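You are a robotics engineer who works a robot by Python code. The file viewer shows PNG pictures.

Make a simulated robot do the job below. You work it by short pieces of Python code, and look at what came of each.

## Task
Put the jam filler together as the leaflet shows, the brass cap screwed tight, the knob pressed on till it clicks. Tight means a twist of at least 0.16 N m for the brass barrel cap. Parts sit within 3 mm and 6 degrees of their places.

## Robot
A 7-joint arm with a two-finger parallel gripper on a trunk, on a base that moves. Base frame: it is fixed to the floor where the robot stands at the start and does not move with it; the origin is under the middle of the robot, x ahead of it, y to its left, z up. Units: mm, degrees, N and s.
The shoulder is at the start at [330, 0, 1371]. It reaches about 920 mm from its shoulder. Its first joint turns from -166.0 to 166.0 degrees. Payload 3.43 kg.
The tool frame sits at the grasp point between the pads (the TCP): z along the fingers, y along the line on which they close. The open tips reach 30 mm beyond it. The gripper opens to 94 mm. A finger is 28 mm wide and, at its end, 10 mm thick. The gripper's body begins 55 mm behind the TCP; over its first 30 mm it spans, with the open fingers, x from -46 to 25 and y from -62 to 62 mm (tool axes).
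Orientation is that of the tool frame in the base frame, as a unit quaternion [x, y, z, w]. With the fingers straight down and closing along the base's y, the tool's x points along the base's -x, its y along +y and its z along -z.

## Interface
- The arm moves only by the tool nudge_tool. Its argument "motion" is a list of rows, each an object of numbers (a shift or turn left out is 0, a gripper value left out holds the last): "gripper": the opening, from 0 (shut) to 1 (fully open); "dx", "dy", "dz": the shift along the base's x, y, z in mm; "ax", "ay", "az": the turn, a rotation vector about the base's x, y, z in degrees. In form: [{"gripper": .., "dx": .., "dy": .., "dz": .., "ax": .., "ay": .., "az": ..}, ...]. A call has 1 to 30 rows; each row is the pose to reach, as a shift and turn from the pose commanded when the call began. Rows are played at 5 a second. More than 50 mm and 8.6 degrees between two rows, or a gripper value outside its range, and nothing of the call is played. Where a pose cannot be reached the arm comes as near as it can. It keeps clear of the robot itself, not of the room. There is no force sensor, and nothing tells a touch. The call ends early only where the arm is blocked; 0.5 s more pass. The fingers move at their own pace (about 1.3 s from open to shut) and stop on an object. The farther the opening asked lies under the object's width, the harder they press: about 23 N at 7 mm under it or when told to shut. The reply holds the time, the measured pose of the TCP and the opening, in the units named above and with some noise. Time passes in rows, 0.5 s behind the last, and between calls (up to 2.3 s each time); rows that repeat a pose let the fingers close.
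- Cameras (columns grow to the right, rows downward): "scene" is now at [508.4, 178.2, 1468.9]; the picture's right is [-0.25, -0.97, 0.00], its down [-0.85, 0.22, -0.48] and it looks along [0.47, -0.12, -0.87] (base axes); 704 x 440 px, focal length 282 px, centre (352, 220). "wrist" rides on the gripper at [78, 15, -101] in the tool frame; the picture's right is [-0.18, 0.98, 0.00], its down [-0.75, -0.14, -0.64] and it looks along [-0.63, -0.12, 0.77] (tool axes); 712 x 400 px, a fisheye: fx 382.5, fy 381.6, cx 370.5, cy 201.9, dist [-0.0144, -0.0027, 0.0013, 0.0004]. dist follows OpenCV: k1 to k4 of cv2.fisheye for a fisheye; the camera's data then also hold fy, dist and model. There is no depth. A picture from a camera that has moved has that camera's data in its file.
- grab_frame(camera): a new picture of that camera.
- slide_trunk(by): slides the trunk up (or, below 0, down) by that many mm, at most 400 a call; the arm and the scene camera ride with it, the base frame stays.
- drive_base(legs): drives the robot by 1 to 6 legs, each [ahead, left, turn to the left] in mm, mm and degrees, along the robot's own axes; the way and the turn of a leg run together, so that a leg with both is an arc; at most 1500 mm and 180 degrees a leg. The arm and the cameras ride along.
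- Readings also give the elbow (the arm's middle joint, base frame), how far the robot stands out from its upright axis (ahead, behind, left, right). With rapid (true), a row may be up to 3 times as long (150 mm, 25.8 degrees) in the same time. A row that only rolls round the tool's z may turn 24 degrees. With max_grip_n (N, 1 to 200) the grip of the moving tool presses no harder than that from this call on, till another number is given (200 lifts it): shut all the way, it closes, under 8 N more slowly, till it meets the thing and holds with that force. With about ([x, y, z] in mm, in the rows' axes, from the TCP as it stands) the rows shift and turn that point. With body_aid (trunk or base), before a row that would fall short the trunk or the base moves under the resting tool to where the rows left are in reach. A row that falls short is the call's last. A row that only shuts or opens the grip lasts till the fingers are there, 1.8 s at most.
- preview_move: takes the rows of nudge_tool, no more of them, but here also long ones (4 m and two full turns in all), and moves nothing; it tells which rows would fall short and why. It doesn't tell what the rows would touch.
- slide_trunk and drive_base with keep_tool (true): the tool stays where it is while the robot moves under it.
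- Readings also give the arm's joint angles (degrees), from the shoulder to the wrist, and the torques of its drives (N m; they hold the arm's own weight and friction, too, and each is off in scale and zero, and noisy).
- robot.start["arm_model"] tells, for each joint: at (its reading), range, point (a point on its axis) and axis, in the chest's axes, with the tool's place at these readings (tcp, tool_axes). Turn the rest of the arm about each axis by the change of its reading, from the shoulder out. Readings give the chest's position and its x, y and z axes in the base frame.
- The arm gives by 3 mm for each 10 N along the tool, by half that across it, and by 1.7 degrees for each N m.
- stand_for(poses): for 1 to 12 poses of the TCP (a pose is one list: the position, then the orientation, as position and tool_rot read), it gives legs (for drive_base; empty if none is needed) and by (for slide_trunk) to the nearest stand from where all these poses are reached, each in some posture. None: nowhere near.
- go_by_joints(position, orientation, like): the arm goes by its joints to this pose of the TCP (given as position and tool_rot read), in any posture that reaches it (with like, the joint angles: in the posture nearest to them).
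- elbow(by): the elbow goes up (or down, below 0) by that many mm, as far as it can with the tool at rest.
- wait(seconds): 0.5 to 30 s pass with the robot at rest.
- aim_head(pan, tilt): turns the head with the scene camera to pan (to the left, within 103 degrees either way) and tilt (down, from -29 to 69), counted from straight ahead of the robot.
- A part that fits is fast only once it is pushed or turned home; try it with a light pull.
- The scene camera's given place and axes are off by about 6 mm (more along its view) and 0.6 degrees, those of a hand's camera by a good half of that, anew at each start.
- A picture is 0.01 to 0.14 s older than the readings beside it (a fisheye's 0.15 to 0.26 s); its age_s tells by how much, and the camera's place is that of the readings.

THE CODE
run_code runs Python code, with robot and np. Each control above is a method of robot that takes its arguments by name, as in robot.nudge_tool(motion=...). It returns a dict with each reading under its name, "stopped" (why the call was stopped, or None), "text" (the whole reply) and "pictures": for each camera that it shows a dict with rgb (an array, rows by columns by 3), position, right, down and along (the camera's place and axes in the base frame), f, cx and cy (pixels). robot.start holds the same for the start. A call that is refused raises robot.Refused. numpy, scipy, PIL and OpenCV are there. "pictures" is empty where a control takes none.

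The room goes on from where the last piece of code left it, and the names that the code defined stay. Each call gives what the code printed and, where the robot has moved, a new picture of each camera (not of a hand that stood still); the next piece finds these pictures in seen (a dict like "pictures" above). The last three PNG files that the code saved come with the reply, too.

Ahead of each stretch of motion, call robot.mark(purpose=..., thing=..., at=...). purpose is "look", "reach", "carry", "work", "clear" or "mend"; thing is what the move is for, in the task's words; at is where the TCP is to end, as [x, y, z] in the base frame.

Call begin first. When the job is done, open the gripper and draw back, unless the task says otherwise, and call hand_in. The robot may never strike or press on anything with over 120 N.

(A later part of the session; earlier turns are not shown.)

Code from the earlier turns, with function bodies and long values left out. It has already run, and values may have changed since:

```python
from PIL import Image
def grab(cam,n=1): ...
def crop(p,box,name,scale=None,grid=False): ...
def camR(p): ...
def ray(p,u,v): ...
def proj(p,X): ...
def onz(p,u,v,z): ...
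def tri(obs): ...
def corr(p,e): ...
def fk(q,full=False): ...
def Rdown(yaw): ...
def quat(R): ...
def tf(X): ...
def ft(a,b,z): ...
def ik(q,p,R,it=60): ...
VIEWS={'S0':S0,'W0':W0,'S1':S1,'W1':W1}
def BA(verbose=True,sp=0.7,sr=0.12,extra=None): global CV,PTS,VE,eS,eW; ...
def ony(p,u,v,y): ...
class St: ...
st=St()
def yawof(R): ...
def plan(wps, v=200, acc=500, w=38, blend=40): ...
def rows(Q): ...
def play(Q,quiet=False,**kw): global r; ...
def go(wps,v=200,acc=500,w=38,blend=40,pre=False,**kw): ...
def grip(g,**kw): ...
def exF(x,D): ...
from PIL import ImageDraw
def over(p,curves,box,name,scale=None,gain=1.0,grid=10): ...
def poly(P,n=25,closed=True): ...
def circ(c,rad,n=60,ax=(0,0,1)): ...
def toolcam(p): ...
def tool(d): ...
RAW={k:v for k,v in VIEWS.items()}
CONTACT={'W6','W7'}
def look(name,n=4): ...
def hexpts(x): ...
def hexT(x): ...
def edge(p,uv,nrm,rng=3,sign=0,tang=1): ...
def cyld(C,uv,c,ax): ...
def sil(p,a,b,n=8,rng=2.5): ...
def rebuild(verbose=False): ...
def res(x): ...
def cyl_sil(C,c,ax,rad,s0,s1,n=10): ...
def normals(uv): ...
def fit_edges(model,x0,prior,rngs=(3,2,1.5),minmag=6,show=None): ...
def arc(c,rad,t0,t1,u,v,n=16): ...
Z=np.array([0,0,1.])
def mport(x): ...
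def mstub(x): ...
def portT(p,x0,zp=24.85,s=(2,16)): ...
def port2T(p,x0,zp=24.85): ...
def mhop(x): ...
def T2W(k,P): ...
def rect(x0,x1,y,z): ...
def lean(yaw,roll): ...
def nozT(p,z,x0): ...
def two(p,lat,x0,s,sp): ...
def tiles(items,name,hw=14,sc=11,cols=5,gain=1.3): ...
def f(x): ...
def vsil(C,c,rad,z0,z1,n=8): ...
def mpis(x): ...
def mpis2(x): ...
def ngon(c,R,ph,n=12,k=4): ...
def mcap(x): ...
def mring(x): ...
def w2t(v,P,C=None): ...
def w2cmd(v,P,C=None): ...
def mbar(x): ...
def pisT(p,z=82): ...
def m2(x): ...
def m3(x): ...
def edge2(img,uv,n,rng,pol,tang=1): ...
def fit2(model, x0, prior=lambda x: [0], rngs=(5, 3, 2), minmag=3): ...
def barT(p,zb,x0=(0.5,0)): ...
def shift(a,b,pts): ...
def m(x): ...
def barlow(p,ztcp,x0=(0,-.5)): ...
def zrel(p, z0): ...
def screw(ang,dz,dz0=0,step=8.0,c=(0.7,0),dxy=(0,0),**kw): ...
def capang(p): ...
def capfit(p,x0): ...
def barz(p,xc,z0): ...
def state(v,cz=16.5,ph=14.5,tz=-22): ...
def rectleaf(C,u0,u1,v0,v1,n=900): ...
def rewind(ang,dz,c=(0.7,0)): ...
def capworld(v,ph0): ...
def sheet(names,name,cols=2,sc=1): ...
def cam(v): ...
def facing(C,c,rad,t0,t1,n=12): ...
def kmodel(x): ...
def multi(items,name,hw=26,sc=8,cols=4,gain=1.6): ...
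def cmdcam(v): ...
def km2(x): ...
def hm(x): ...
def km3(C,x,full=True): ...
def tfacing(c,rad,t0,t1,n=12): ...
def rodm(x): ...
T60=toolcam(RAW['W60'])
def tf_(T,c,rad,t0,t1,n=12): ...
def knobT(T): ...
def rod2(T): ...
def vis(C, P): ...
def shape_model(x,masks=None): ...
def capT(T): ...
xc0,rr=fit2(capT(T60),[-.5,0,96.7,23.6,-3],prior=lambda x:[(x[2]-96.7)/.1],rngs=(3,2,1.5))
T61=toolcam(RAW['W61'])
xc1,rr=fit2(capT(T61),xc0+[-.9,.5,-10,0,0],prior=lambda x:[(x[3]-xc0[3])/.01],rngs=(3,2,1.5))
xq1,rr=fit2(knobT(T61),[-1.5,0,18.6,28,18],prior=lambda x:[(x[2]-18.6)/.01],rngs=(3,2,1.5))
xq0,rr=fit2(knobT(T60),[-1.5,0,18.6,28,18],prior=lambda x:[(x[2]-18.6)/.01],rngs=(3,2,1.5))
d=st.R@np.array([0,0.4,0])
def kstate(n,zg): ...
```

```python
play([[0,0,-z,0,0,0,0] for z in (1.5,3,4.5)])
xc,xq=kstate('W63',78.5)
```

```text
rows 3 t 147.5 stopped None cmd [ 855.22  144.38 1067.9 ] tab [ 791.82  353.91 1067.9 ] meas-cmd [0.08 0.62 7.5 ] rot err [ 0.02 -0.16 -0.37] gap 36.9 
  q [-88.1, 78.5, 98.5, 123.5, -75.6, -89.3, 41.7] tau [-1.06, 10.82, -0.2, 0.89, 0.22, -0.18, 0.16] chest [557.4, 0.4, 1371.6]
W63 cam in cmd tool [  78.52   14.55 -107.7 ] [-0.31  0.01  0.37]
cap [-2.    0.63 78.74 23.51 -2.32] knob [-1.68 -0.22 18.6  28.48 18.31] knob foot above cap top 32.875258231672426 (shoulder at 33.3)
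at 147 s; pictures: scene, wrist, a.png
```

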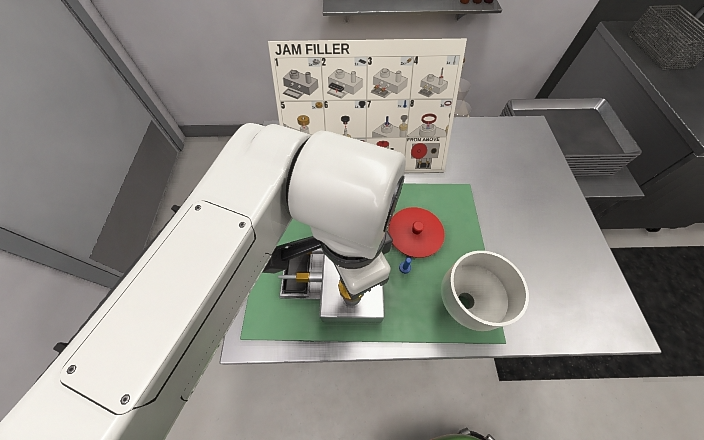

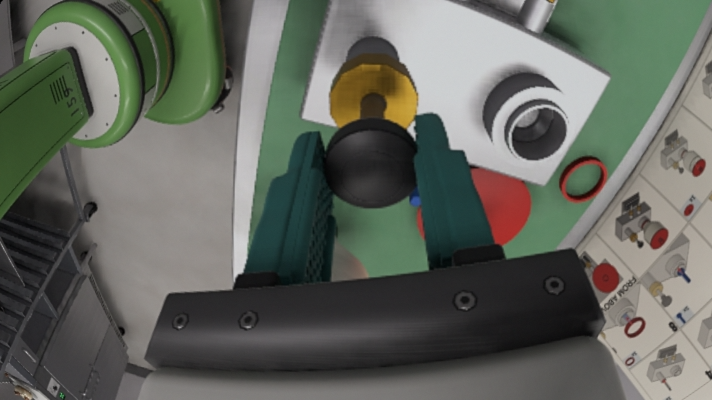

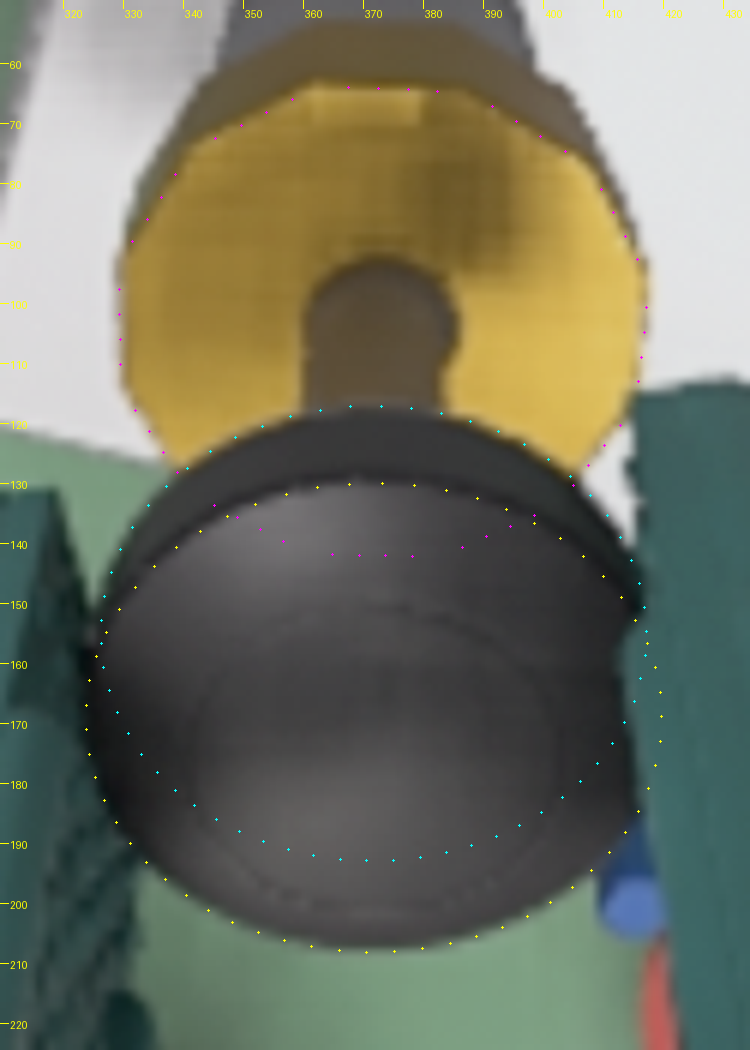

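```python
robot.mark(purpose='work',thing='knob',at=list(st.p+[0,0,22]))
play([[0,0,z,0,0,0,0] for z in (3,8,14,19,22)])
xc,xq=kstate('W64',93.5)
crop(RAW['W64'],(320,50,425,150),'b.png',10,grid=10)
```

```text
rows 5 t 148.8 stopped None cmd [ 855.22  144.38 1089.9 ] tab [ 791.82  353.91 1089.9 ] meas-cmd [-0.82  0.52  0.  ] rot err [-0.   -0.   -0.37] gap 36.9 
  q [-87.9, 80.6, 96.7, 124.2, -78.4, -89.7, 41.2] tau [-1.12, 14.56, -7.07, 1.37, -0.66, -0.34, 0.27] chest [556.7, 0.4, 1369.3]
W64 cam in cmd tool [  79.58   15.8  -101.8 ] [-0.09 -0.09  0.38]
cap [-2.25  0.56 92.23 23.51 -1.91] knob [-1.61 -0.17 18.6  28.35 18.19] knob foot above cap top 46.48268032820285 (shoulder at 33.3)
at 149 s; pictures: scene, wrist, a.png, b.png
```

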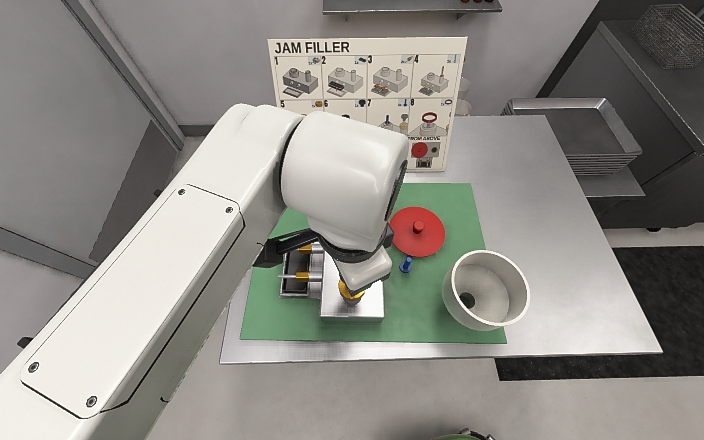

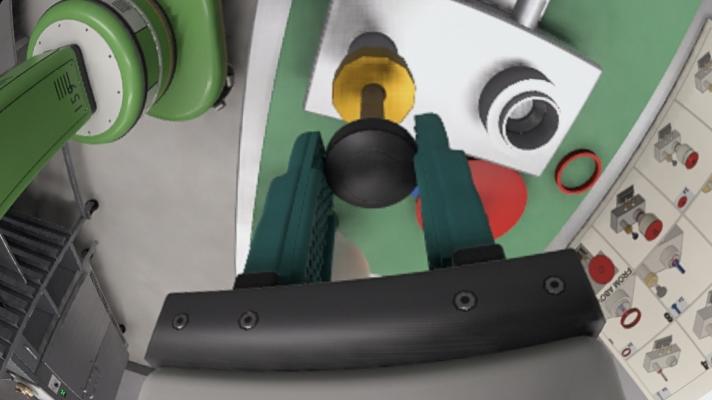

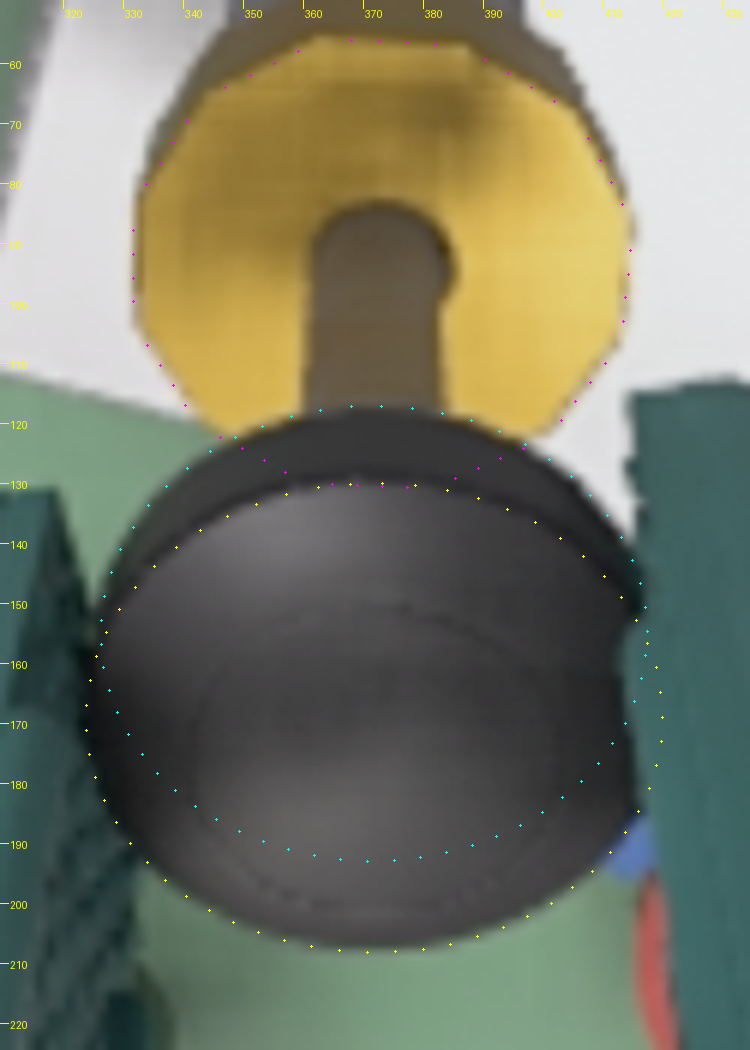

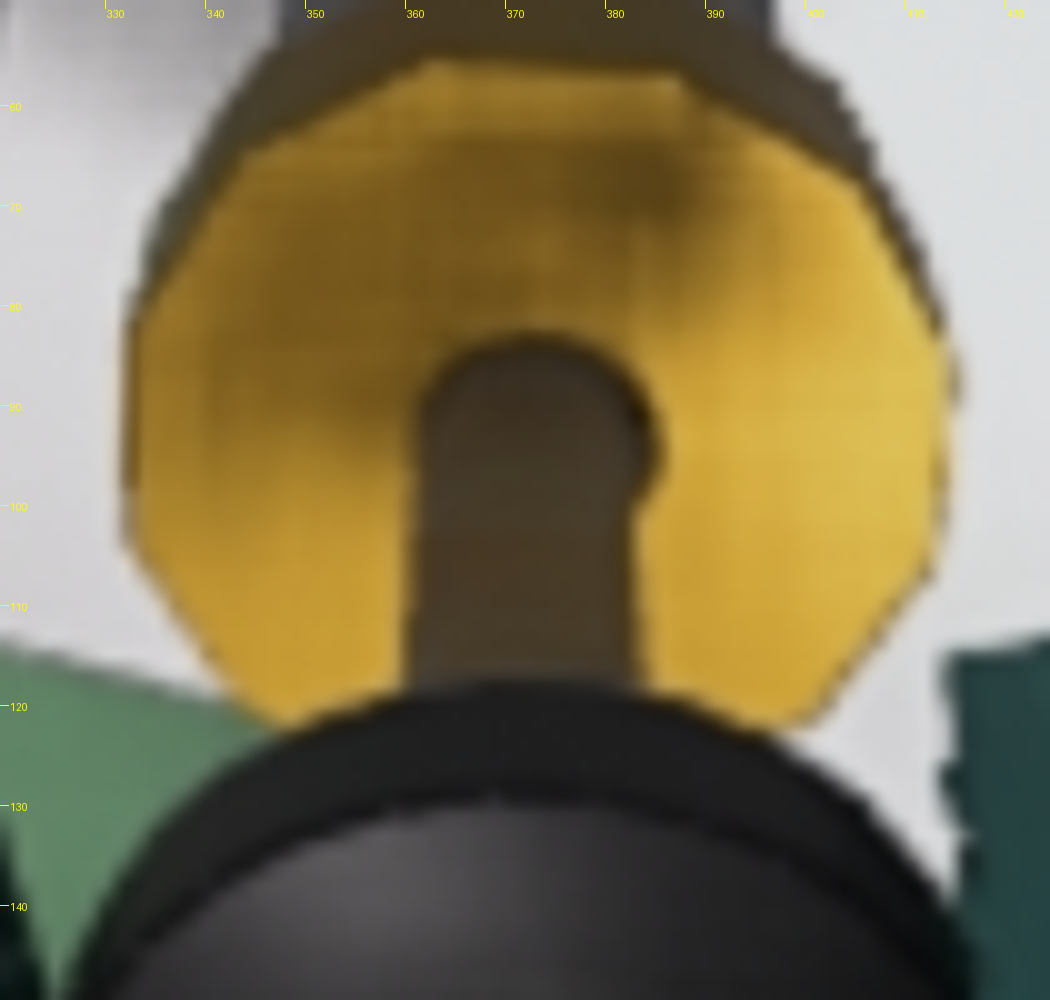

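```python
robot.mark(purpose='work',thing='knob',at=list(st.p+[0,0,-23]))
play([[0,0,-z,0,0,0,0] for z in (4,10,14.5,18,21,23.3)])
xc,xq=kstate('W65',78.7)
def sheet2(items,name,cols=3,sc=4,hw=62,gain=1.3):
    T=[]
    for v,c in items:
        C=cam(v);u,w=proj(C,c).round().astype(int);rgb=(255*(C['rgb']/255.)**(1/gain)).astype(np.uint8)
        crop(rgb,(u-hw,w-hw,u+hw,w+hw),'/tmp/t.bmp',sc,grid=20);im=Image.open('/tmp/t.bmp').copy();ImageDraw.Draw(im).text((200,20),v,fill=(255,0,0));T.append(im)
    w=2*hw*sc+4;o=Image.new('RGB',(w*min(cols,len(T)),w*((len(T)-1)//cols+1)))
    for i,t in enumerate(T):o.paste(t,(w*(i%cols),w*(i//cols)))
    o.save(name)
bc=ft(914.1,351.6,948)
sheet2([(v,bc) for v in ('W56','W60','W61','W62','W64','W65')],'b.png')
```

```text
rows 6 t 150.3 stopped None cmd [ 855.22  144.38 1066.6 ] tab [ 791.82  353.91 1066.6 ] meas-cmd [1.48 0.22 9.2 ] rot err [ 0.07  0.09 -0.44] gap 36.9 
  q [-87.8, 79.3, 98.5, 123.5, -76.3, -89.0, 41.6] tau [-1.57, 10.61, -0.38, 0.2, 0.6, 0.08, 0.19] chest [557.3, 0.8, 1368.8]
W65 cam in cmd tool [  78.43   14.94 -108.6 ] [-0.11  0.1   0.53]
cap [-2.31  0.42 78.72 23.51 -2.44] knob [-1.64 -0.22 18.6  28.4  18.27] knob foot above cap top 32.90848375407876 (shoulder at 33.3)
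at 150 s; pictures: scene, wrist, a.png, b.png
```

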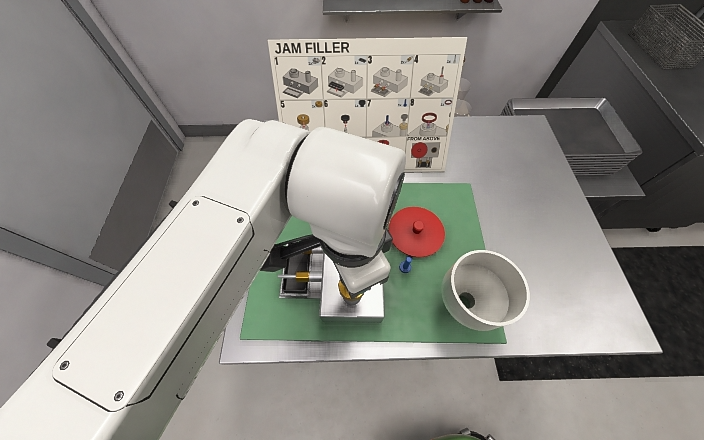

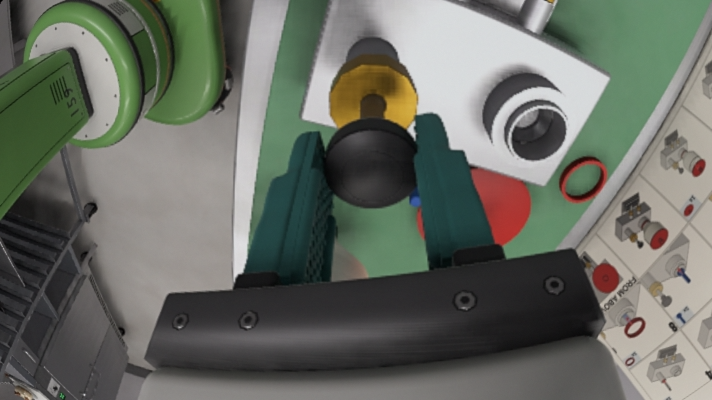

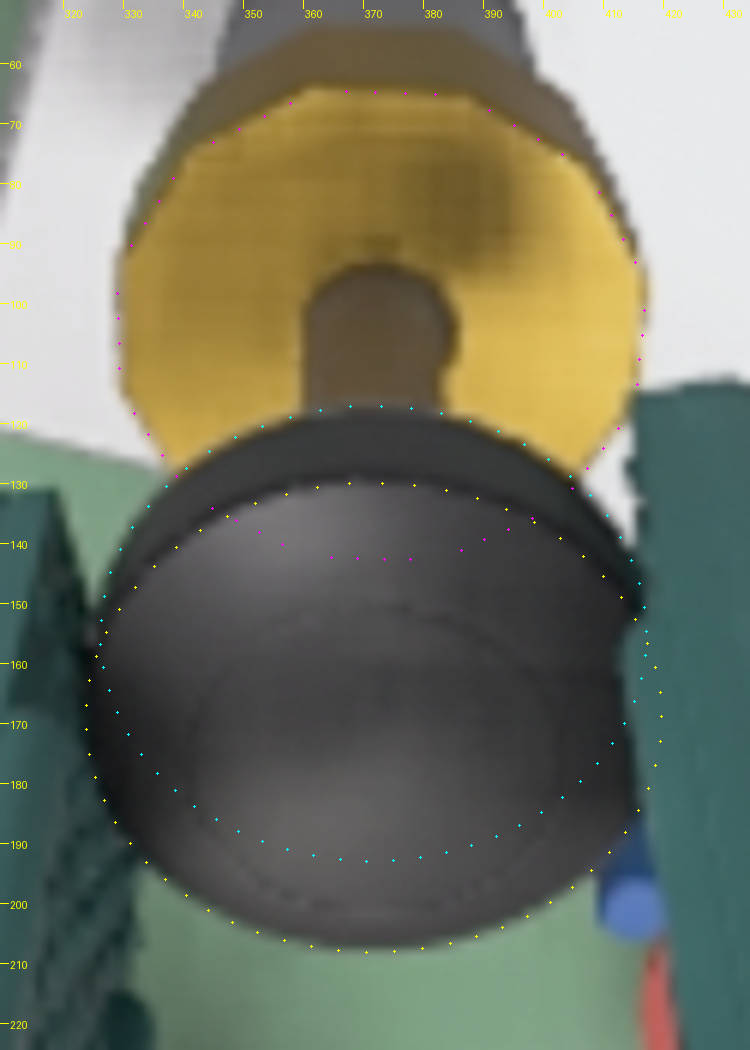

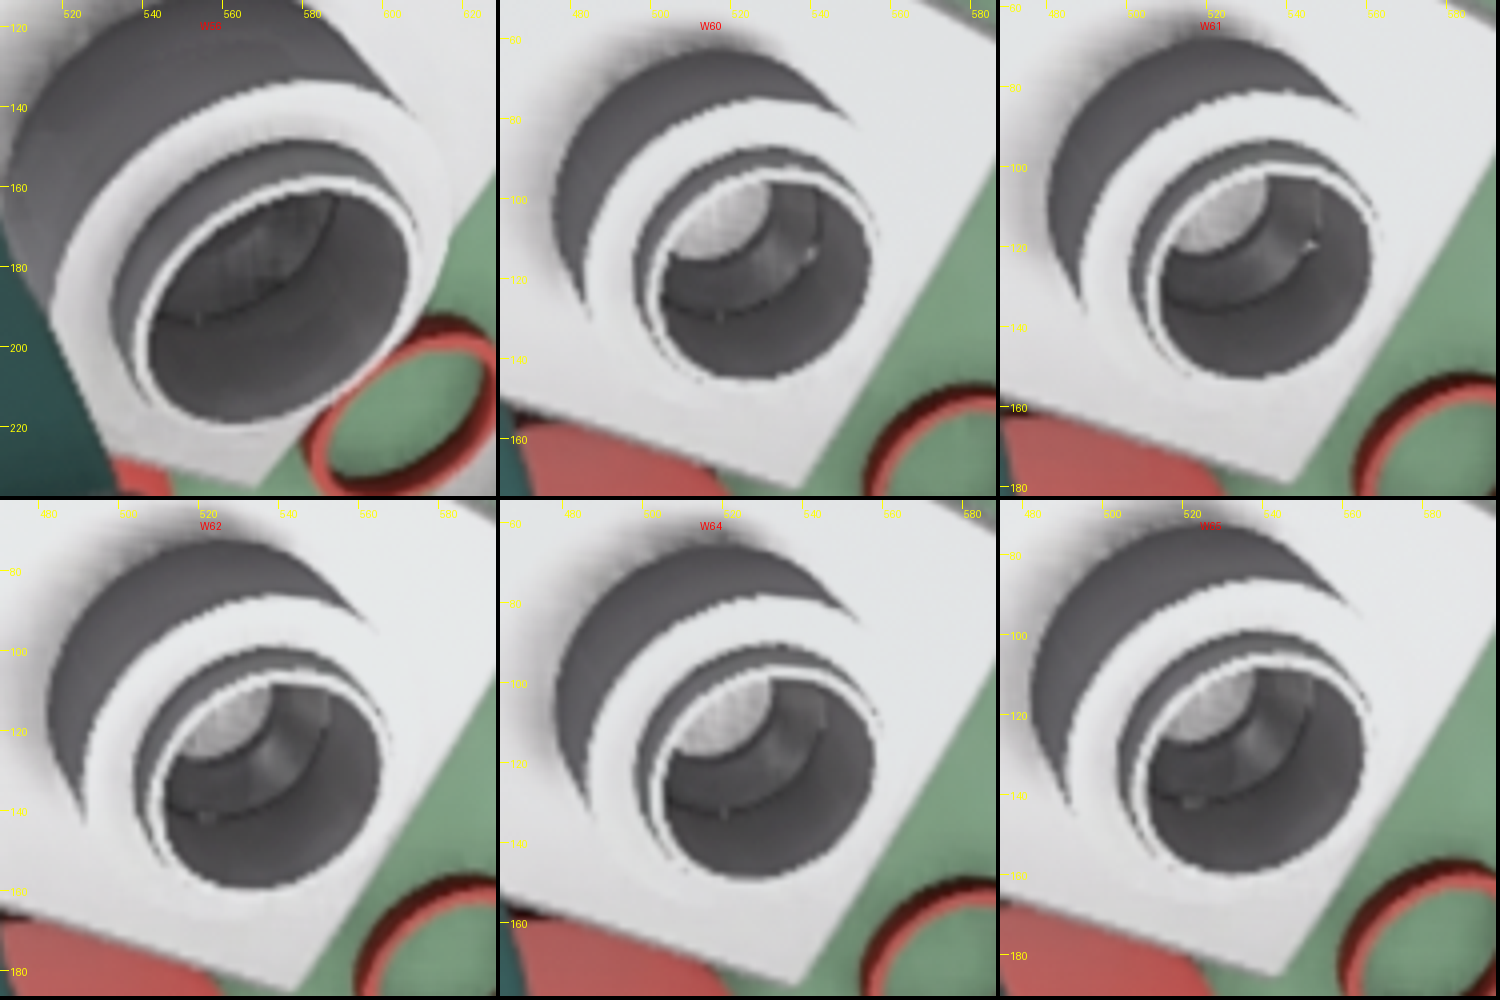

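```python
BV=['W56','W60','W61','W62','W64']
def bossm(x,VS=BV,offs=True):
    a,b,zn,Ro,Ri,zs,Rs,zc,zf,Rf=x[:10];out=[]
    for i,v in enumerate(VS):
        C=cam(v);da,db=(x[10+2*i],x[11+2*i]) if offs else (0,0);c=lambda z:ft(a+da,b+db,z)
        out+=[(C,facing(C,c(zn),Ri,0,355,30),c(zn),1),(C,facing(C,c(zn),Ro,-60,60,12),c(zn),-1),
              (C,facing(C,c(zs),Ro,-60,60,12),c(zs),1),(C,facing(C,c(zs),Rs,-60,60,12),c(zs),-1),(C,facing(C,c(925.4),Rs,-70,70,12),c(925.4),1)]
        if v!='W56': out+=[(C,facing(C,c(zf),Rf,125,235,12),c(zf),-1)]
        out+=[(C,facing(C,c(zc),Ri,145,215,10),c(zc),-1)]
    return out
x0=np.r_[914.1,351.6,960,22,19.7,952,31,938,926,13,np.zeros(10)]
xb,rr=fit2(bossm,x0,prior=lambda x:x[10:]/.7,rngs=(4,3,2,1.5));print(xb,rr)
def bcurves(x,da=0,db=0):
    a,b,zn,Ro,Ri,zs,Rs,zc,zf,Rf=x[:10];c=lambda z:ft(a+da,b+db,z)
    return [np.vstack([circ(c(zn),Ri,40),circ(c(zn),Ro,40)]),np.vstack([circ(c(zs),Ro,40),circ(c(zs),Rs,40)]),circ(c(925.4),Rs,40),circ(c(zc),Ri,40),circ(c(zf),Rf,30)]
multi([(cam(v),bcurves(xb,xb[10+2*i],xb[11+2*i]),bc) for i,v in enumerate(BV[:4])],'a.png',hw=56,sc=6,cols=2,gain=1.2)
vp=ft(867.7,238.5,893);items=[]
for v in VIEWS:
    C=cam(v);uv=proj(C,vp);d=np.linalg.norm(C['position']-vp);dirv=(vp-C['position'])/d
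    if 15<uv[0]<C['rgb'].shape[1]-15 and 15<uv[1]<C['rgb'].shape[0]-15 and dirv@C['along']>0.3:
        px=C['rgb'][int(uv[1])-3:int(uv[1])+4,int(uv[0])-3:int(uv[0])+4].reshape(-1,3).astype(int)
        if (px[:,2]-px[:,0]).max()>25 and (px[:,2]-px[:,1]).max()>12: items.append((C,v,uv));print(v,round(d),end='; ')
tiles(items[-15:],'b.png',hw=38,sc=4,cols=5,gain=1.4)
```

```text
[913.38 351.04 961.22  23.6   21.1  952.21  32.87 935.5  925.58  13.49   0.98  -0.65  -0.48  -0.39  -1.35   0.75   0.34  -0.05   0.15   0.41] [(30, -0.3, 0.21), (12, 0.04, 0.16), (12, -0.0, 0.34), (12, 0.05, 0.38), (11, -0.34, 0.26), (7, -0.41, 0.3), (30, 0.15, 0.2), (12, -0.09, 0.22), (12, -0.14, 0.25), (12, 0.01, 0.18), (12, 0.15, 0.23), (12, -0.0, 0.1), (8, 0.03, 0.61), (30, 0.1, 0.22), (12, 0.01, 0.26), (12, 0.01, 0.22), (12, 0.12, 0.18), (12, 0.35, 0.23), (12, 0.09, 0.1), (9, 0.18, 0.46), (30, -0.0, 0.18), (12, -0.0, 0.22), (12, 0.01, 0.21), (12, 0.0, 0.15), (12, 0.04, 0.17), (12, 0.1, 0.18), (9, 0.09, 0.24), (30, 0.0, 0.19), (12, 0.05, 0.19), (12, -0.15, 0.26), (12, -0.1, 0.09), (12, -0.06, 0.17), (12, -0.1, 0.09), (9, -0.01, 0.2)]
S0 710; W0 682; S1 613; W1 613; W2 443; W27 379; W28 368; W29 322; W30 320; W38 279; W39 317; W42 271; W44 301; W47 286; W52 298; W53 313; W54 311; W55 311; W56 311; W63 359; W65 355;
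at 150 s; pictures: a.png, b.png
```

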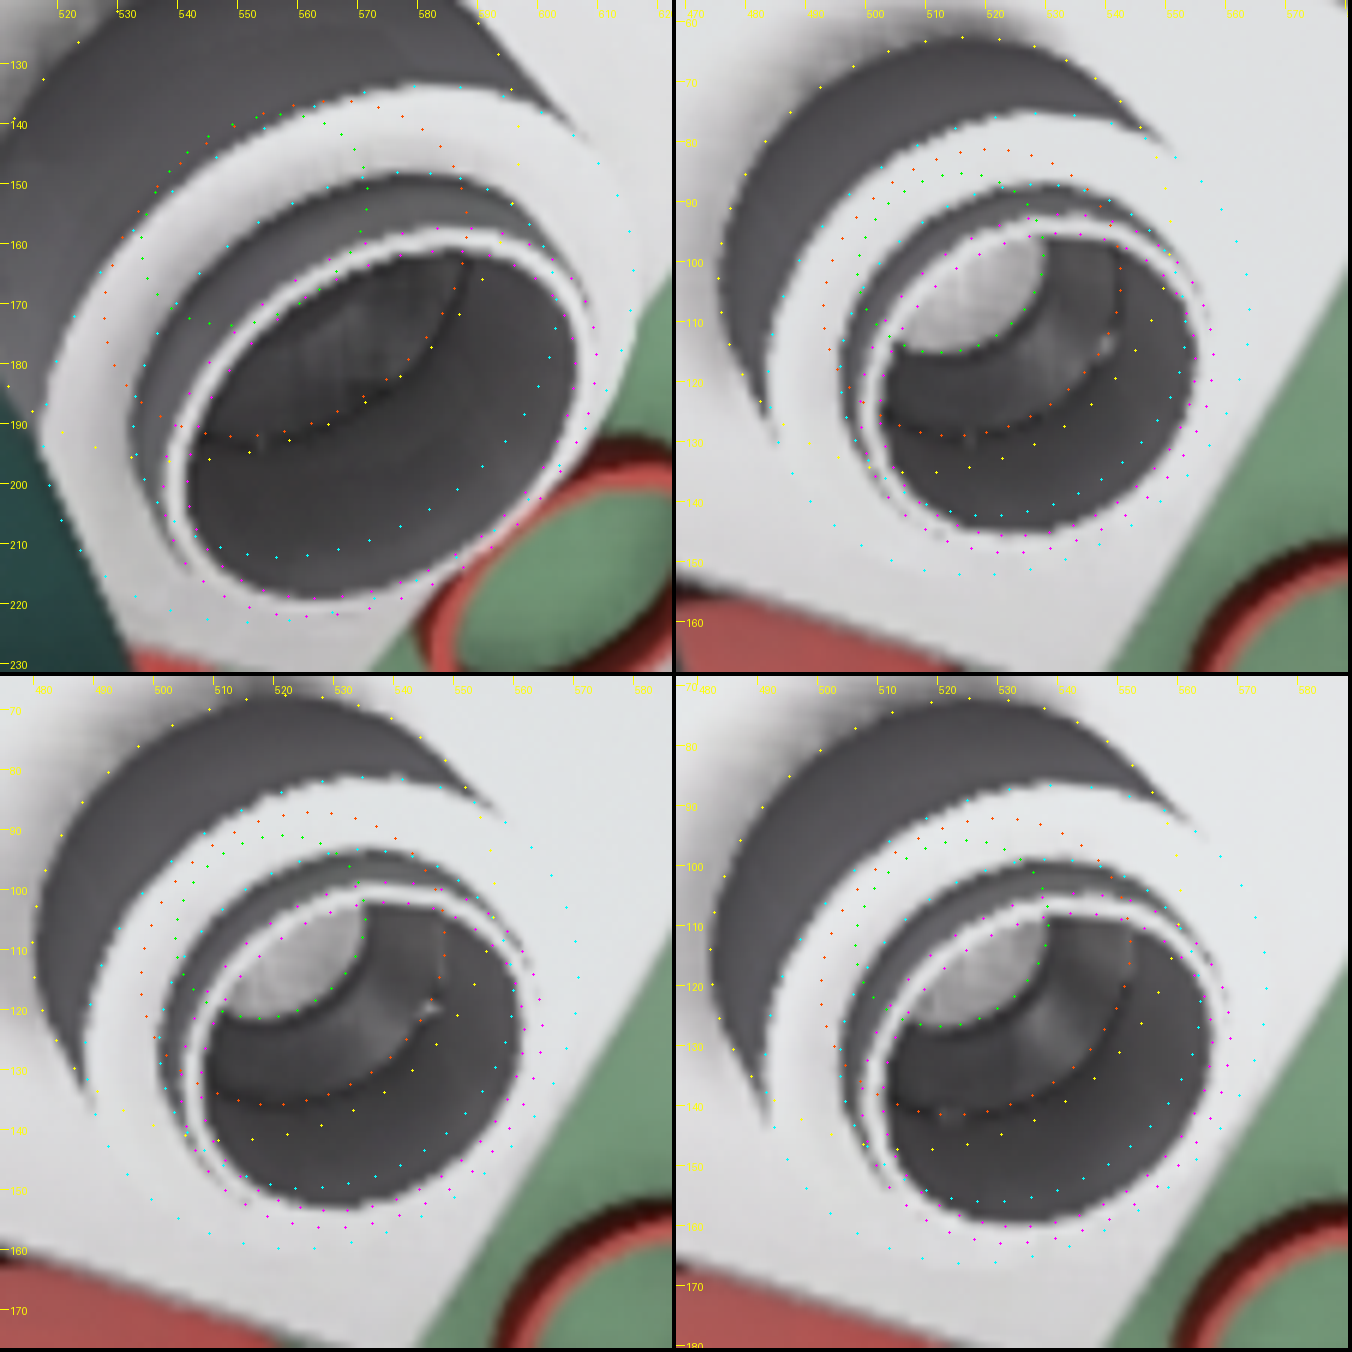

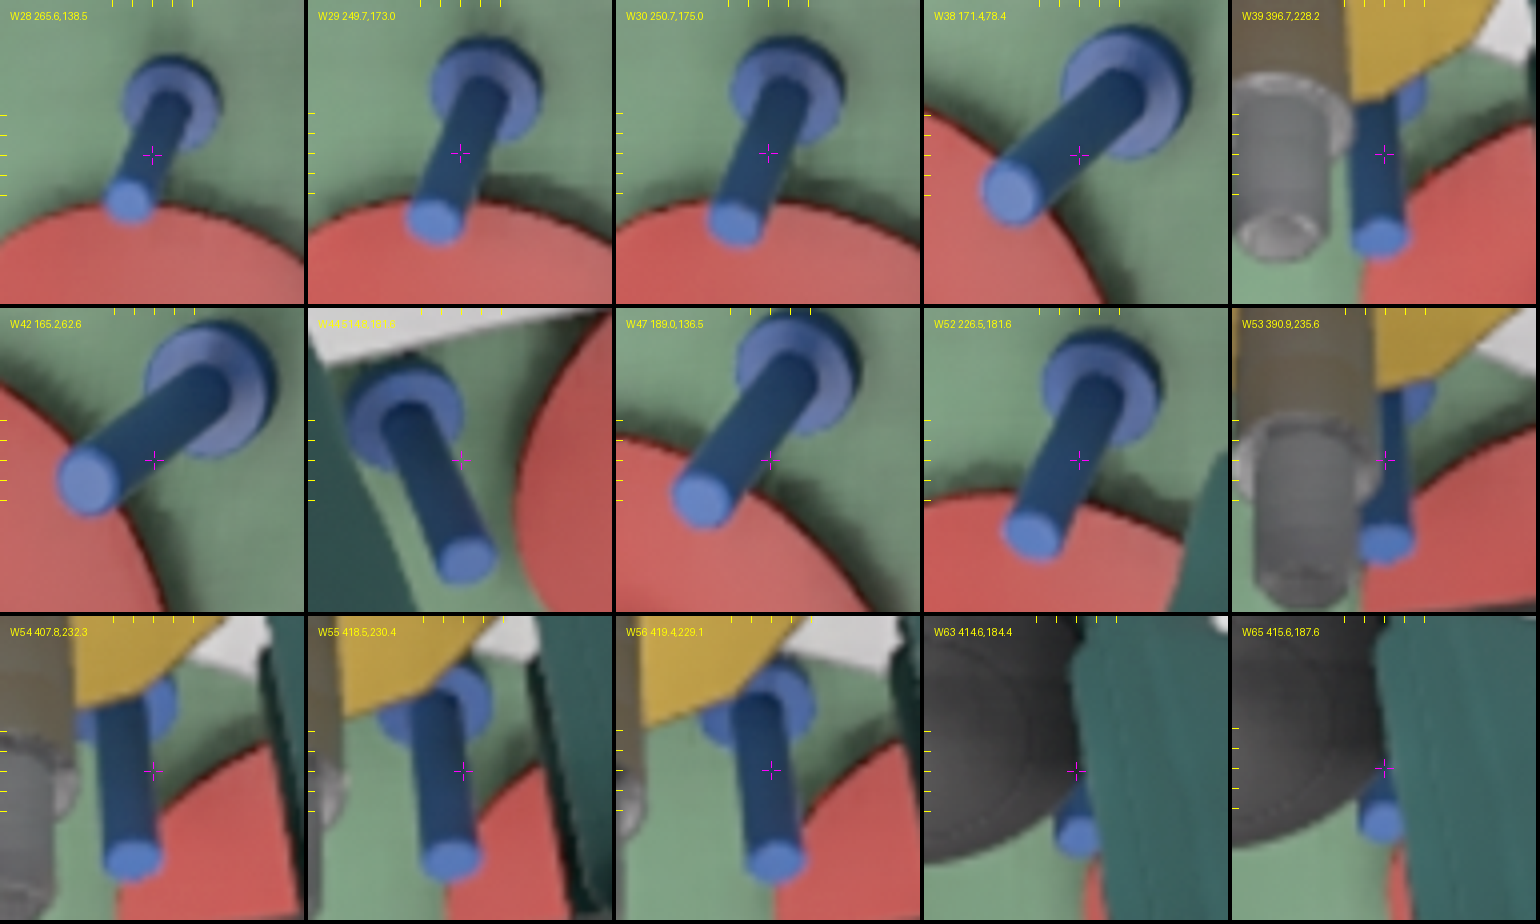

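```python
VV=['W2','W27','W28','W29','W30','W38','W56']
def valvem(x,VS=VV,cams=None):
    a,b,zt,rs,Rd,zd=x[:6];out=[]
    for i,v in enumerate(VS):
        C=cam(v) if cams is None else cams[i];da,db=x[6+2*i],x[7+2*i];c=lambda z:ft(a+da,b+db,z)
        out+=[(C,facing(C,c(zt),rs,-70,70,8),c(zt),-1,[0,0,1]),(C,facing(C,c(zt),rs,110,250,8),c(zt),-1,[-.5,0,1])]
        out+=[(C,P,c(890),1,[0,1,0]) for P in cyl_sil(C,c(0),Z,rs,890,905,6)]
        if v!='W56':
            out+=[(C,facing(C,c(866.6),Rd,-75,75,10),c(866.6),1,[0,1,0]),(C,facing(C,c(zd),Rd,-60,60,8),c(zd),-1,[0,0,1])]
        out+=[(C,facing(C,c(zd),Rd,s*95,s*125,5),c(zd),-1,[0,-1,1]) for s in(1,-1)]
    return out
xv,rr=fit2(valvem,np.r_[867.7,238.5,917,5,12,870,np.zeros(14)],prior=lambda x:x[6:]/.8,rngs=(3,2,1.5));print(xv)
multi([(cam(v),[circ(ft(xv[0]+xv[6+2*i],xv[1]+xv[7+2*i],z),q,24) for z,q in((xv[2],xv[3]),(xv[5],xv[4]),(866.6,xv[4]))],vp) for i,v in enumerate(VV)],'a.png',hw=36,sc=5)
```

```text
[866.98 237.72 916.63   5.57  12.41 872.92   1.49  -0.14  -0.36   1.23  -0.72   1.07   0.3    1.09   0.29  -0.44  -1.7   -1.67   0.36  -1.63]
at 150 s; pictures: a.png
```

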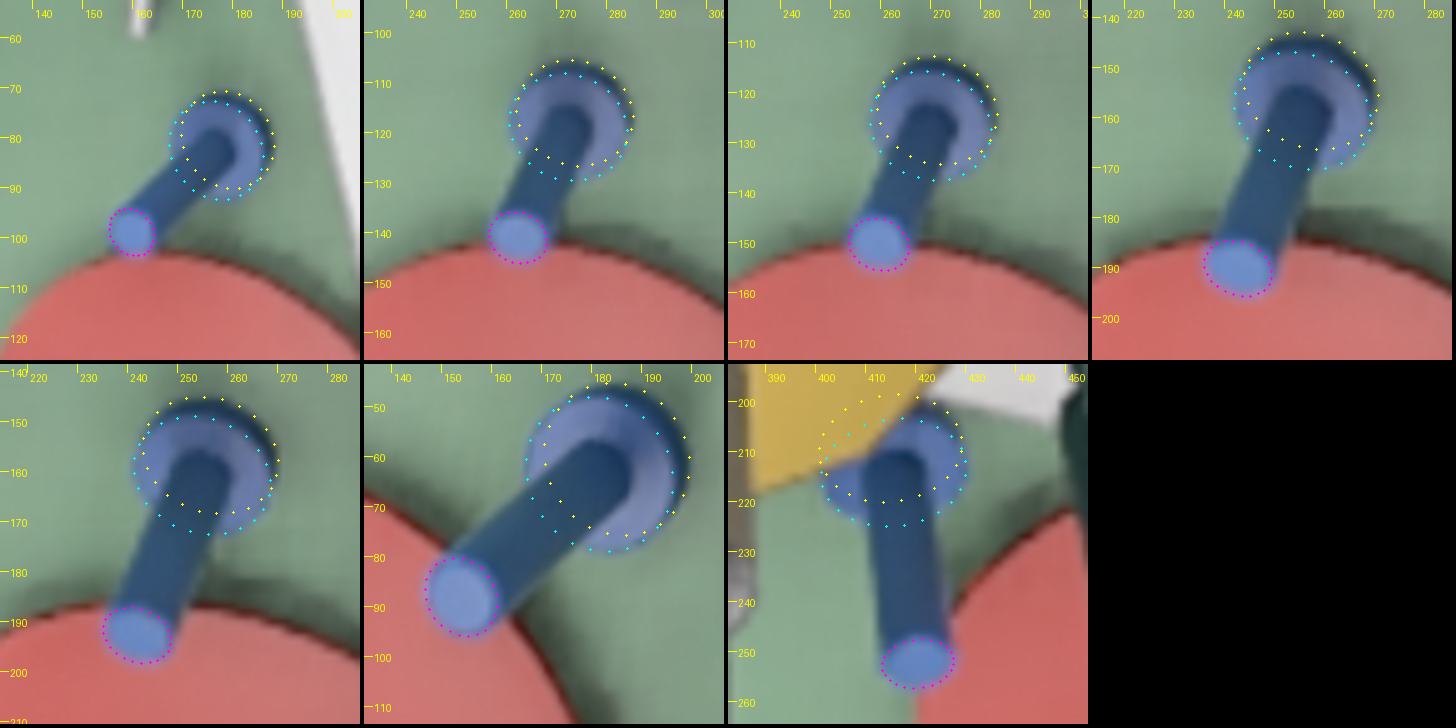

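```python
p0=st.p.copy()
robot.mark(purpose='clear',thing='knob',at=list(p0+[0,0,10]))
play([[0,0,4,0,0,0,0],[0,0,8,0,0,0,52/94],[0,0,9,0,0,0,52/94],[0,0,10,0,0,0,52/94],[0,0,11,0,0,0,52/94]])
look('W66',4)
```

```text
rows 5 t 151.4 stopped None cmd [ 855.22  144.38 1077.6 ] tab [ 791.82  353.91 1077.6 ] meas-cmd [0.28 1.22 0.1 ] rot err [ 0.07  0.09 -0.44] gap 51.4 
  q [-87.8, 79.4, 98.1, 123.6, -76.6, -89.2, 41.5] tau [0.49, 15.39, -7.06, 2.05, -0.97, -0.13, 0.0] chest [557.5, 0.2, 1368.9]
W66 cam in cmd tool [  79.31   16.56 -101.2 ] [-0.1   0.07  0.51]
at 151 s; pictures: scene, wrist
```

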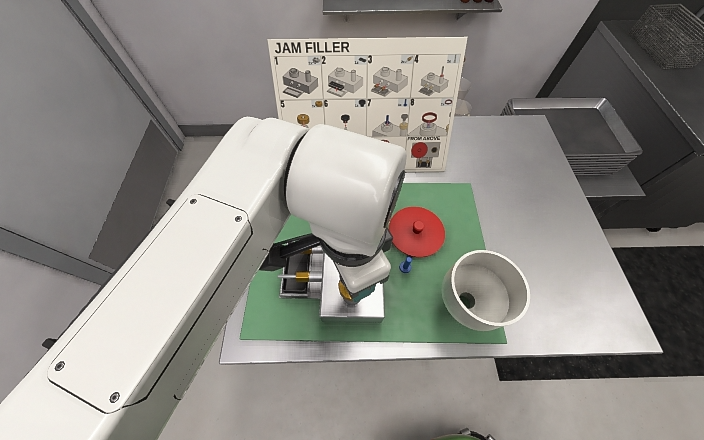

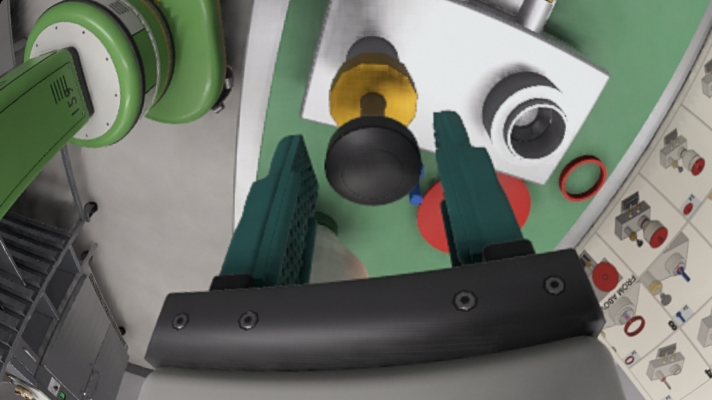

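```python
YV=-112
vb=ft(xv[0]+.2,xv[1]+.2,938.6)-Rdown(YV)@np.array([-.5,0,0])
robot.mark(purpose='reach',thing='blue valve',at=list(vb))
wps=[(tool([-55,0,-14]),None,None),(np.r_[vb[:2],1050],YV,30/94),(vb,YV,24/94)]
Q=plan(wps,170,400,38,[18,45]);print(np.array([np.r_[tf(st.p+q[:3]),q[5],q[6]*94] for q in Q]).round(1))
print(robot.preview_move(motion=rows(Q))['text'])
play(Q)
look('W67',5)
crop(RAW['W67'],(300,60,440,200),'a.png',8,grid=10)
```

```text
[[ 795.3  347.1 1079.5    0.    52. ]
 [ 805.5  326.8 1085.3    0.    52. ]
 [ 821.2  298.9 1087.7   -3.2   50. ]
 [ 832.4  284.2 1078.7  -10.7   45.2]
 [ 843.5  269.6 1069.5  -18.2   40.3]
 [ 854.6  255.  1060.1  -25.7   35.5]
 [ 864.7  241.8 1036.7  -32.6   30.3]
 [ 867.2  238.4 1003.5  -34.3   27.5]
 [ 867.2  238.4  970.   -34.3   25.7]
 [ 867.2  238.4  946.4  -34.3   24.4]
 [ 867.2  238.4  938.6  -34.3   24. ]]
every row is in reach
rows 11 t 154.0 stopped None cmd [899.31  13.68 938.6 ] tab [867.24 238.42 938.6 ] meas-cmd [0.69 0.12 0.  ] rot err [ 0.13  0.22 -0.59] gap 24.6 
  q [-63.8, 68.6, 111.6, 111.3, -61.9, -79.4, 58.3] tau [0.13, 13.67, -6.65, 4.15, -0.84, 0.08, 0.14] chest [558.1, 1.0, 1372.1]
W67 cam in cmd tool [  79.19   16.31 -101.8 ] [ 0.16 -0.04  0.55]
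at 154 s; pictures: scene, wrist, a.png
```

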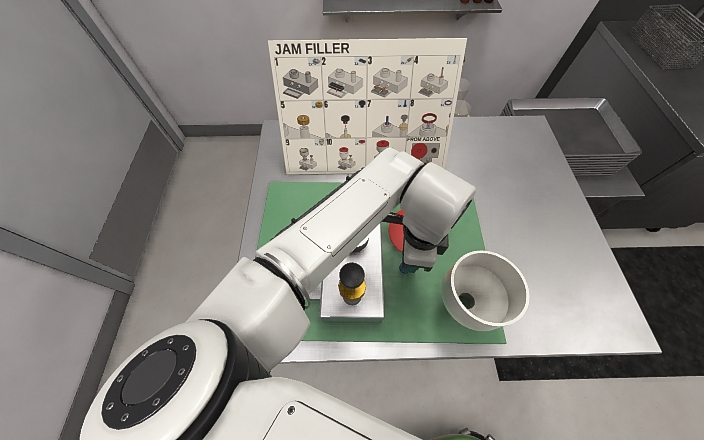

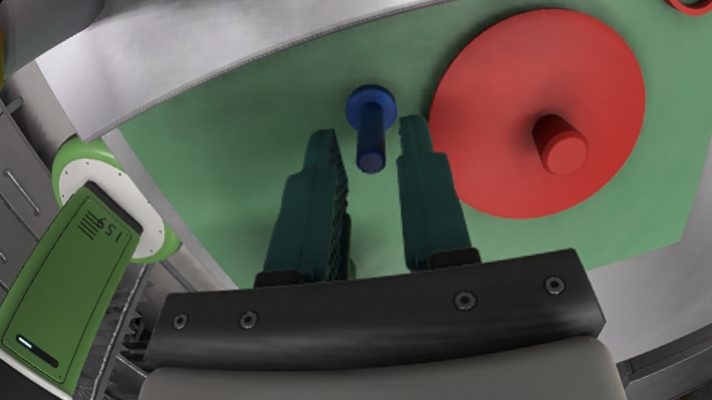

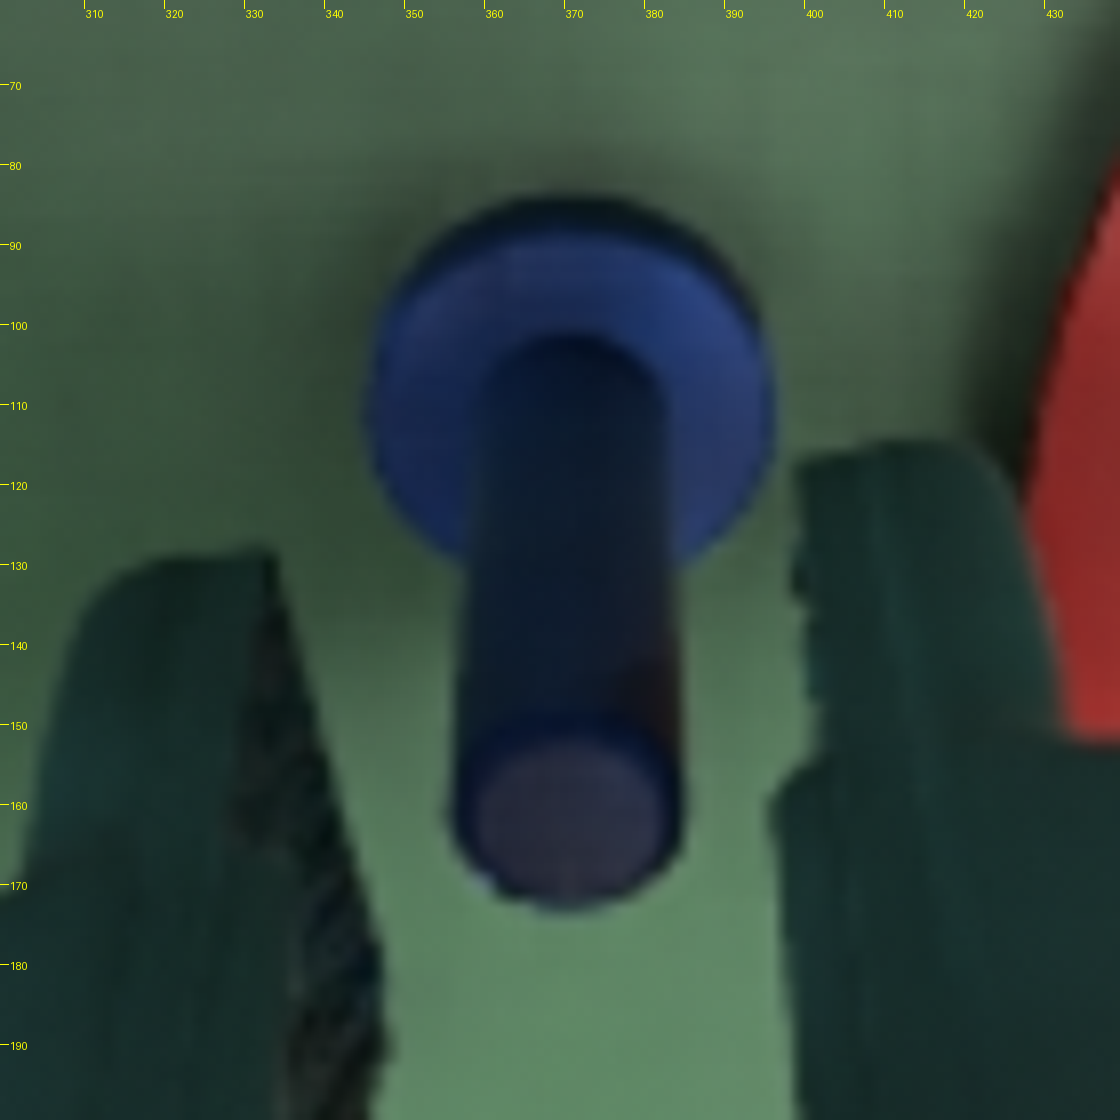

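```python
def valveT(T):
    def m(x):
        x0,y0,zb,Rd,x1,y1,zt,rs=x;cb=np.array([x0,y0,zb]);ct=np.array([x1,y1,zt]);ax=(cb-ct)/np.linalg.norm(cb-ct)
        o=[(T,tf_(T,cb,Rd,-65,65,14),cb,1,[0,1,0]),(T,tf_(T,ct,rs,120,240,10),ct,1,[0,1,0])]
        return o
    return m
T=toolcam(RAW['W67'])
def valveT2(T):
    m0=valveT(T)
    def m(x):
        x0,y0,zb,Rd,x1,y1,zt,rs=x;cb=np.array([x0,y0,zb]);ct=np.array([x1,y1,zt]);ax=(cb-ct)/np.linalg.norm(cb-ct)
        return m0(x)+[(T,P,ct,1,[0,1,0]) for P in cyl_sil(T,ct,ax,rs,1,16,8)]+[(T,tf_(T,cb-ax*6.3,Rd,s*85,s*125,6),cb-ax*6.3,-1,[0,-1,1]) for s in(1,-1)]
    return m
xw,rr=fit2(valveT2(T),[-.5,0,71.7,12.3,-.5,0,22.5,5.5],prior=lambda x:[(x[2]-71.7)/.05,(x[4]-x[0])/.05,(x[5]-x[1])/.1],rngs=(3,2,1.5));print(xw,rr)
if abs(xw[5])<1.0 and abs(xw[4]+.5)<2.5:
    grip(0)
    look('W68',5)
    crop(RAW['W68'],(300,60,440,200),'a.png',8,grid=10)
```

```text
[ 0.77 -0.12 71.7  12.45  0.77 -0.26 22.18  5.84] [(14, -0.0, 0.18), (10, 0.04, 0.24), (8, 0.07, 0.23), (8, -0.14, 0.22), (6, -0.1, 0.05), (6, 0.04, 0.09)]
rows 1 t 154.8 stopped None cmd [899.31  13.68 938.6 ] tab [867.24 238.42 938.6 ] meas-cmd [ 0.09 -0.98  1.2 ] rot err [-0.03  0.25 -0.59] gap 10.5 
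  q [-63.8, 68.6, 111.5, 111.3, -62.0, -79.5, 58.3] tau [-0.64, 13.52, -6.66, 3.97, -0.8, -0.03, 0.16] chest [558.1, 1.0, 1372.1]
W68 cam in cmd tool [  78.58   16.13 -101.9 ] [ 0.3  -0.08  0.62]
at 155 s; pictures: scene, wrist, a.png
```

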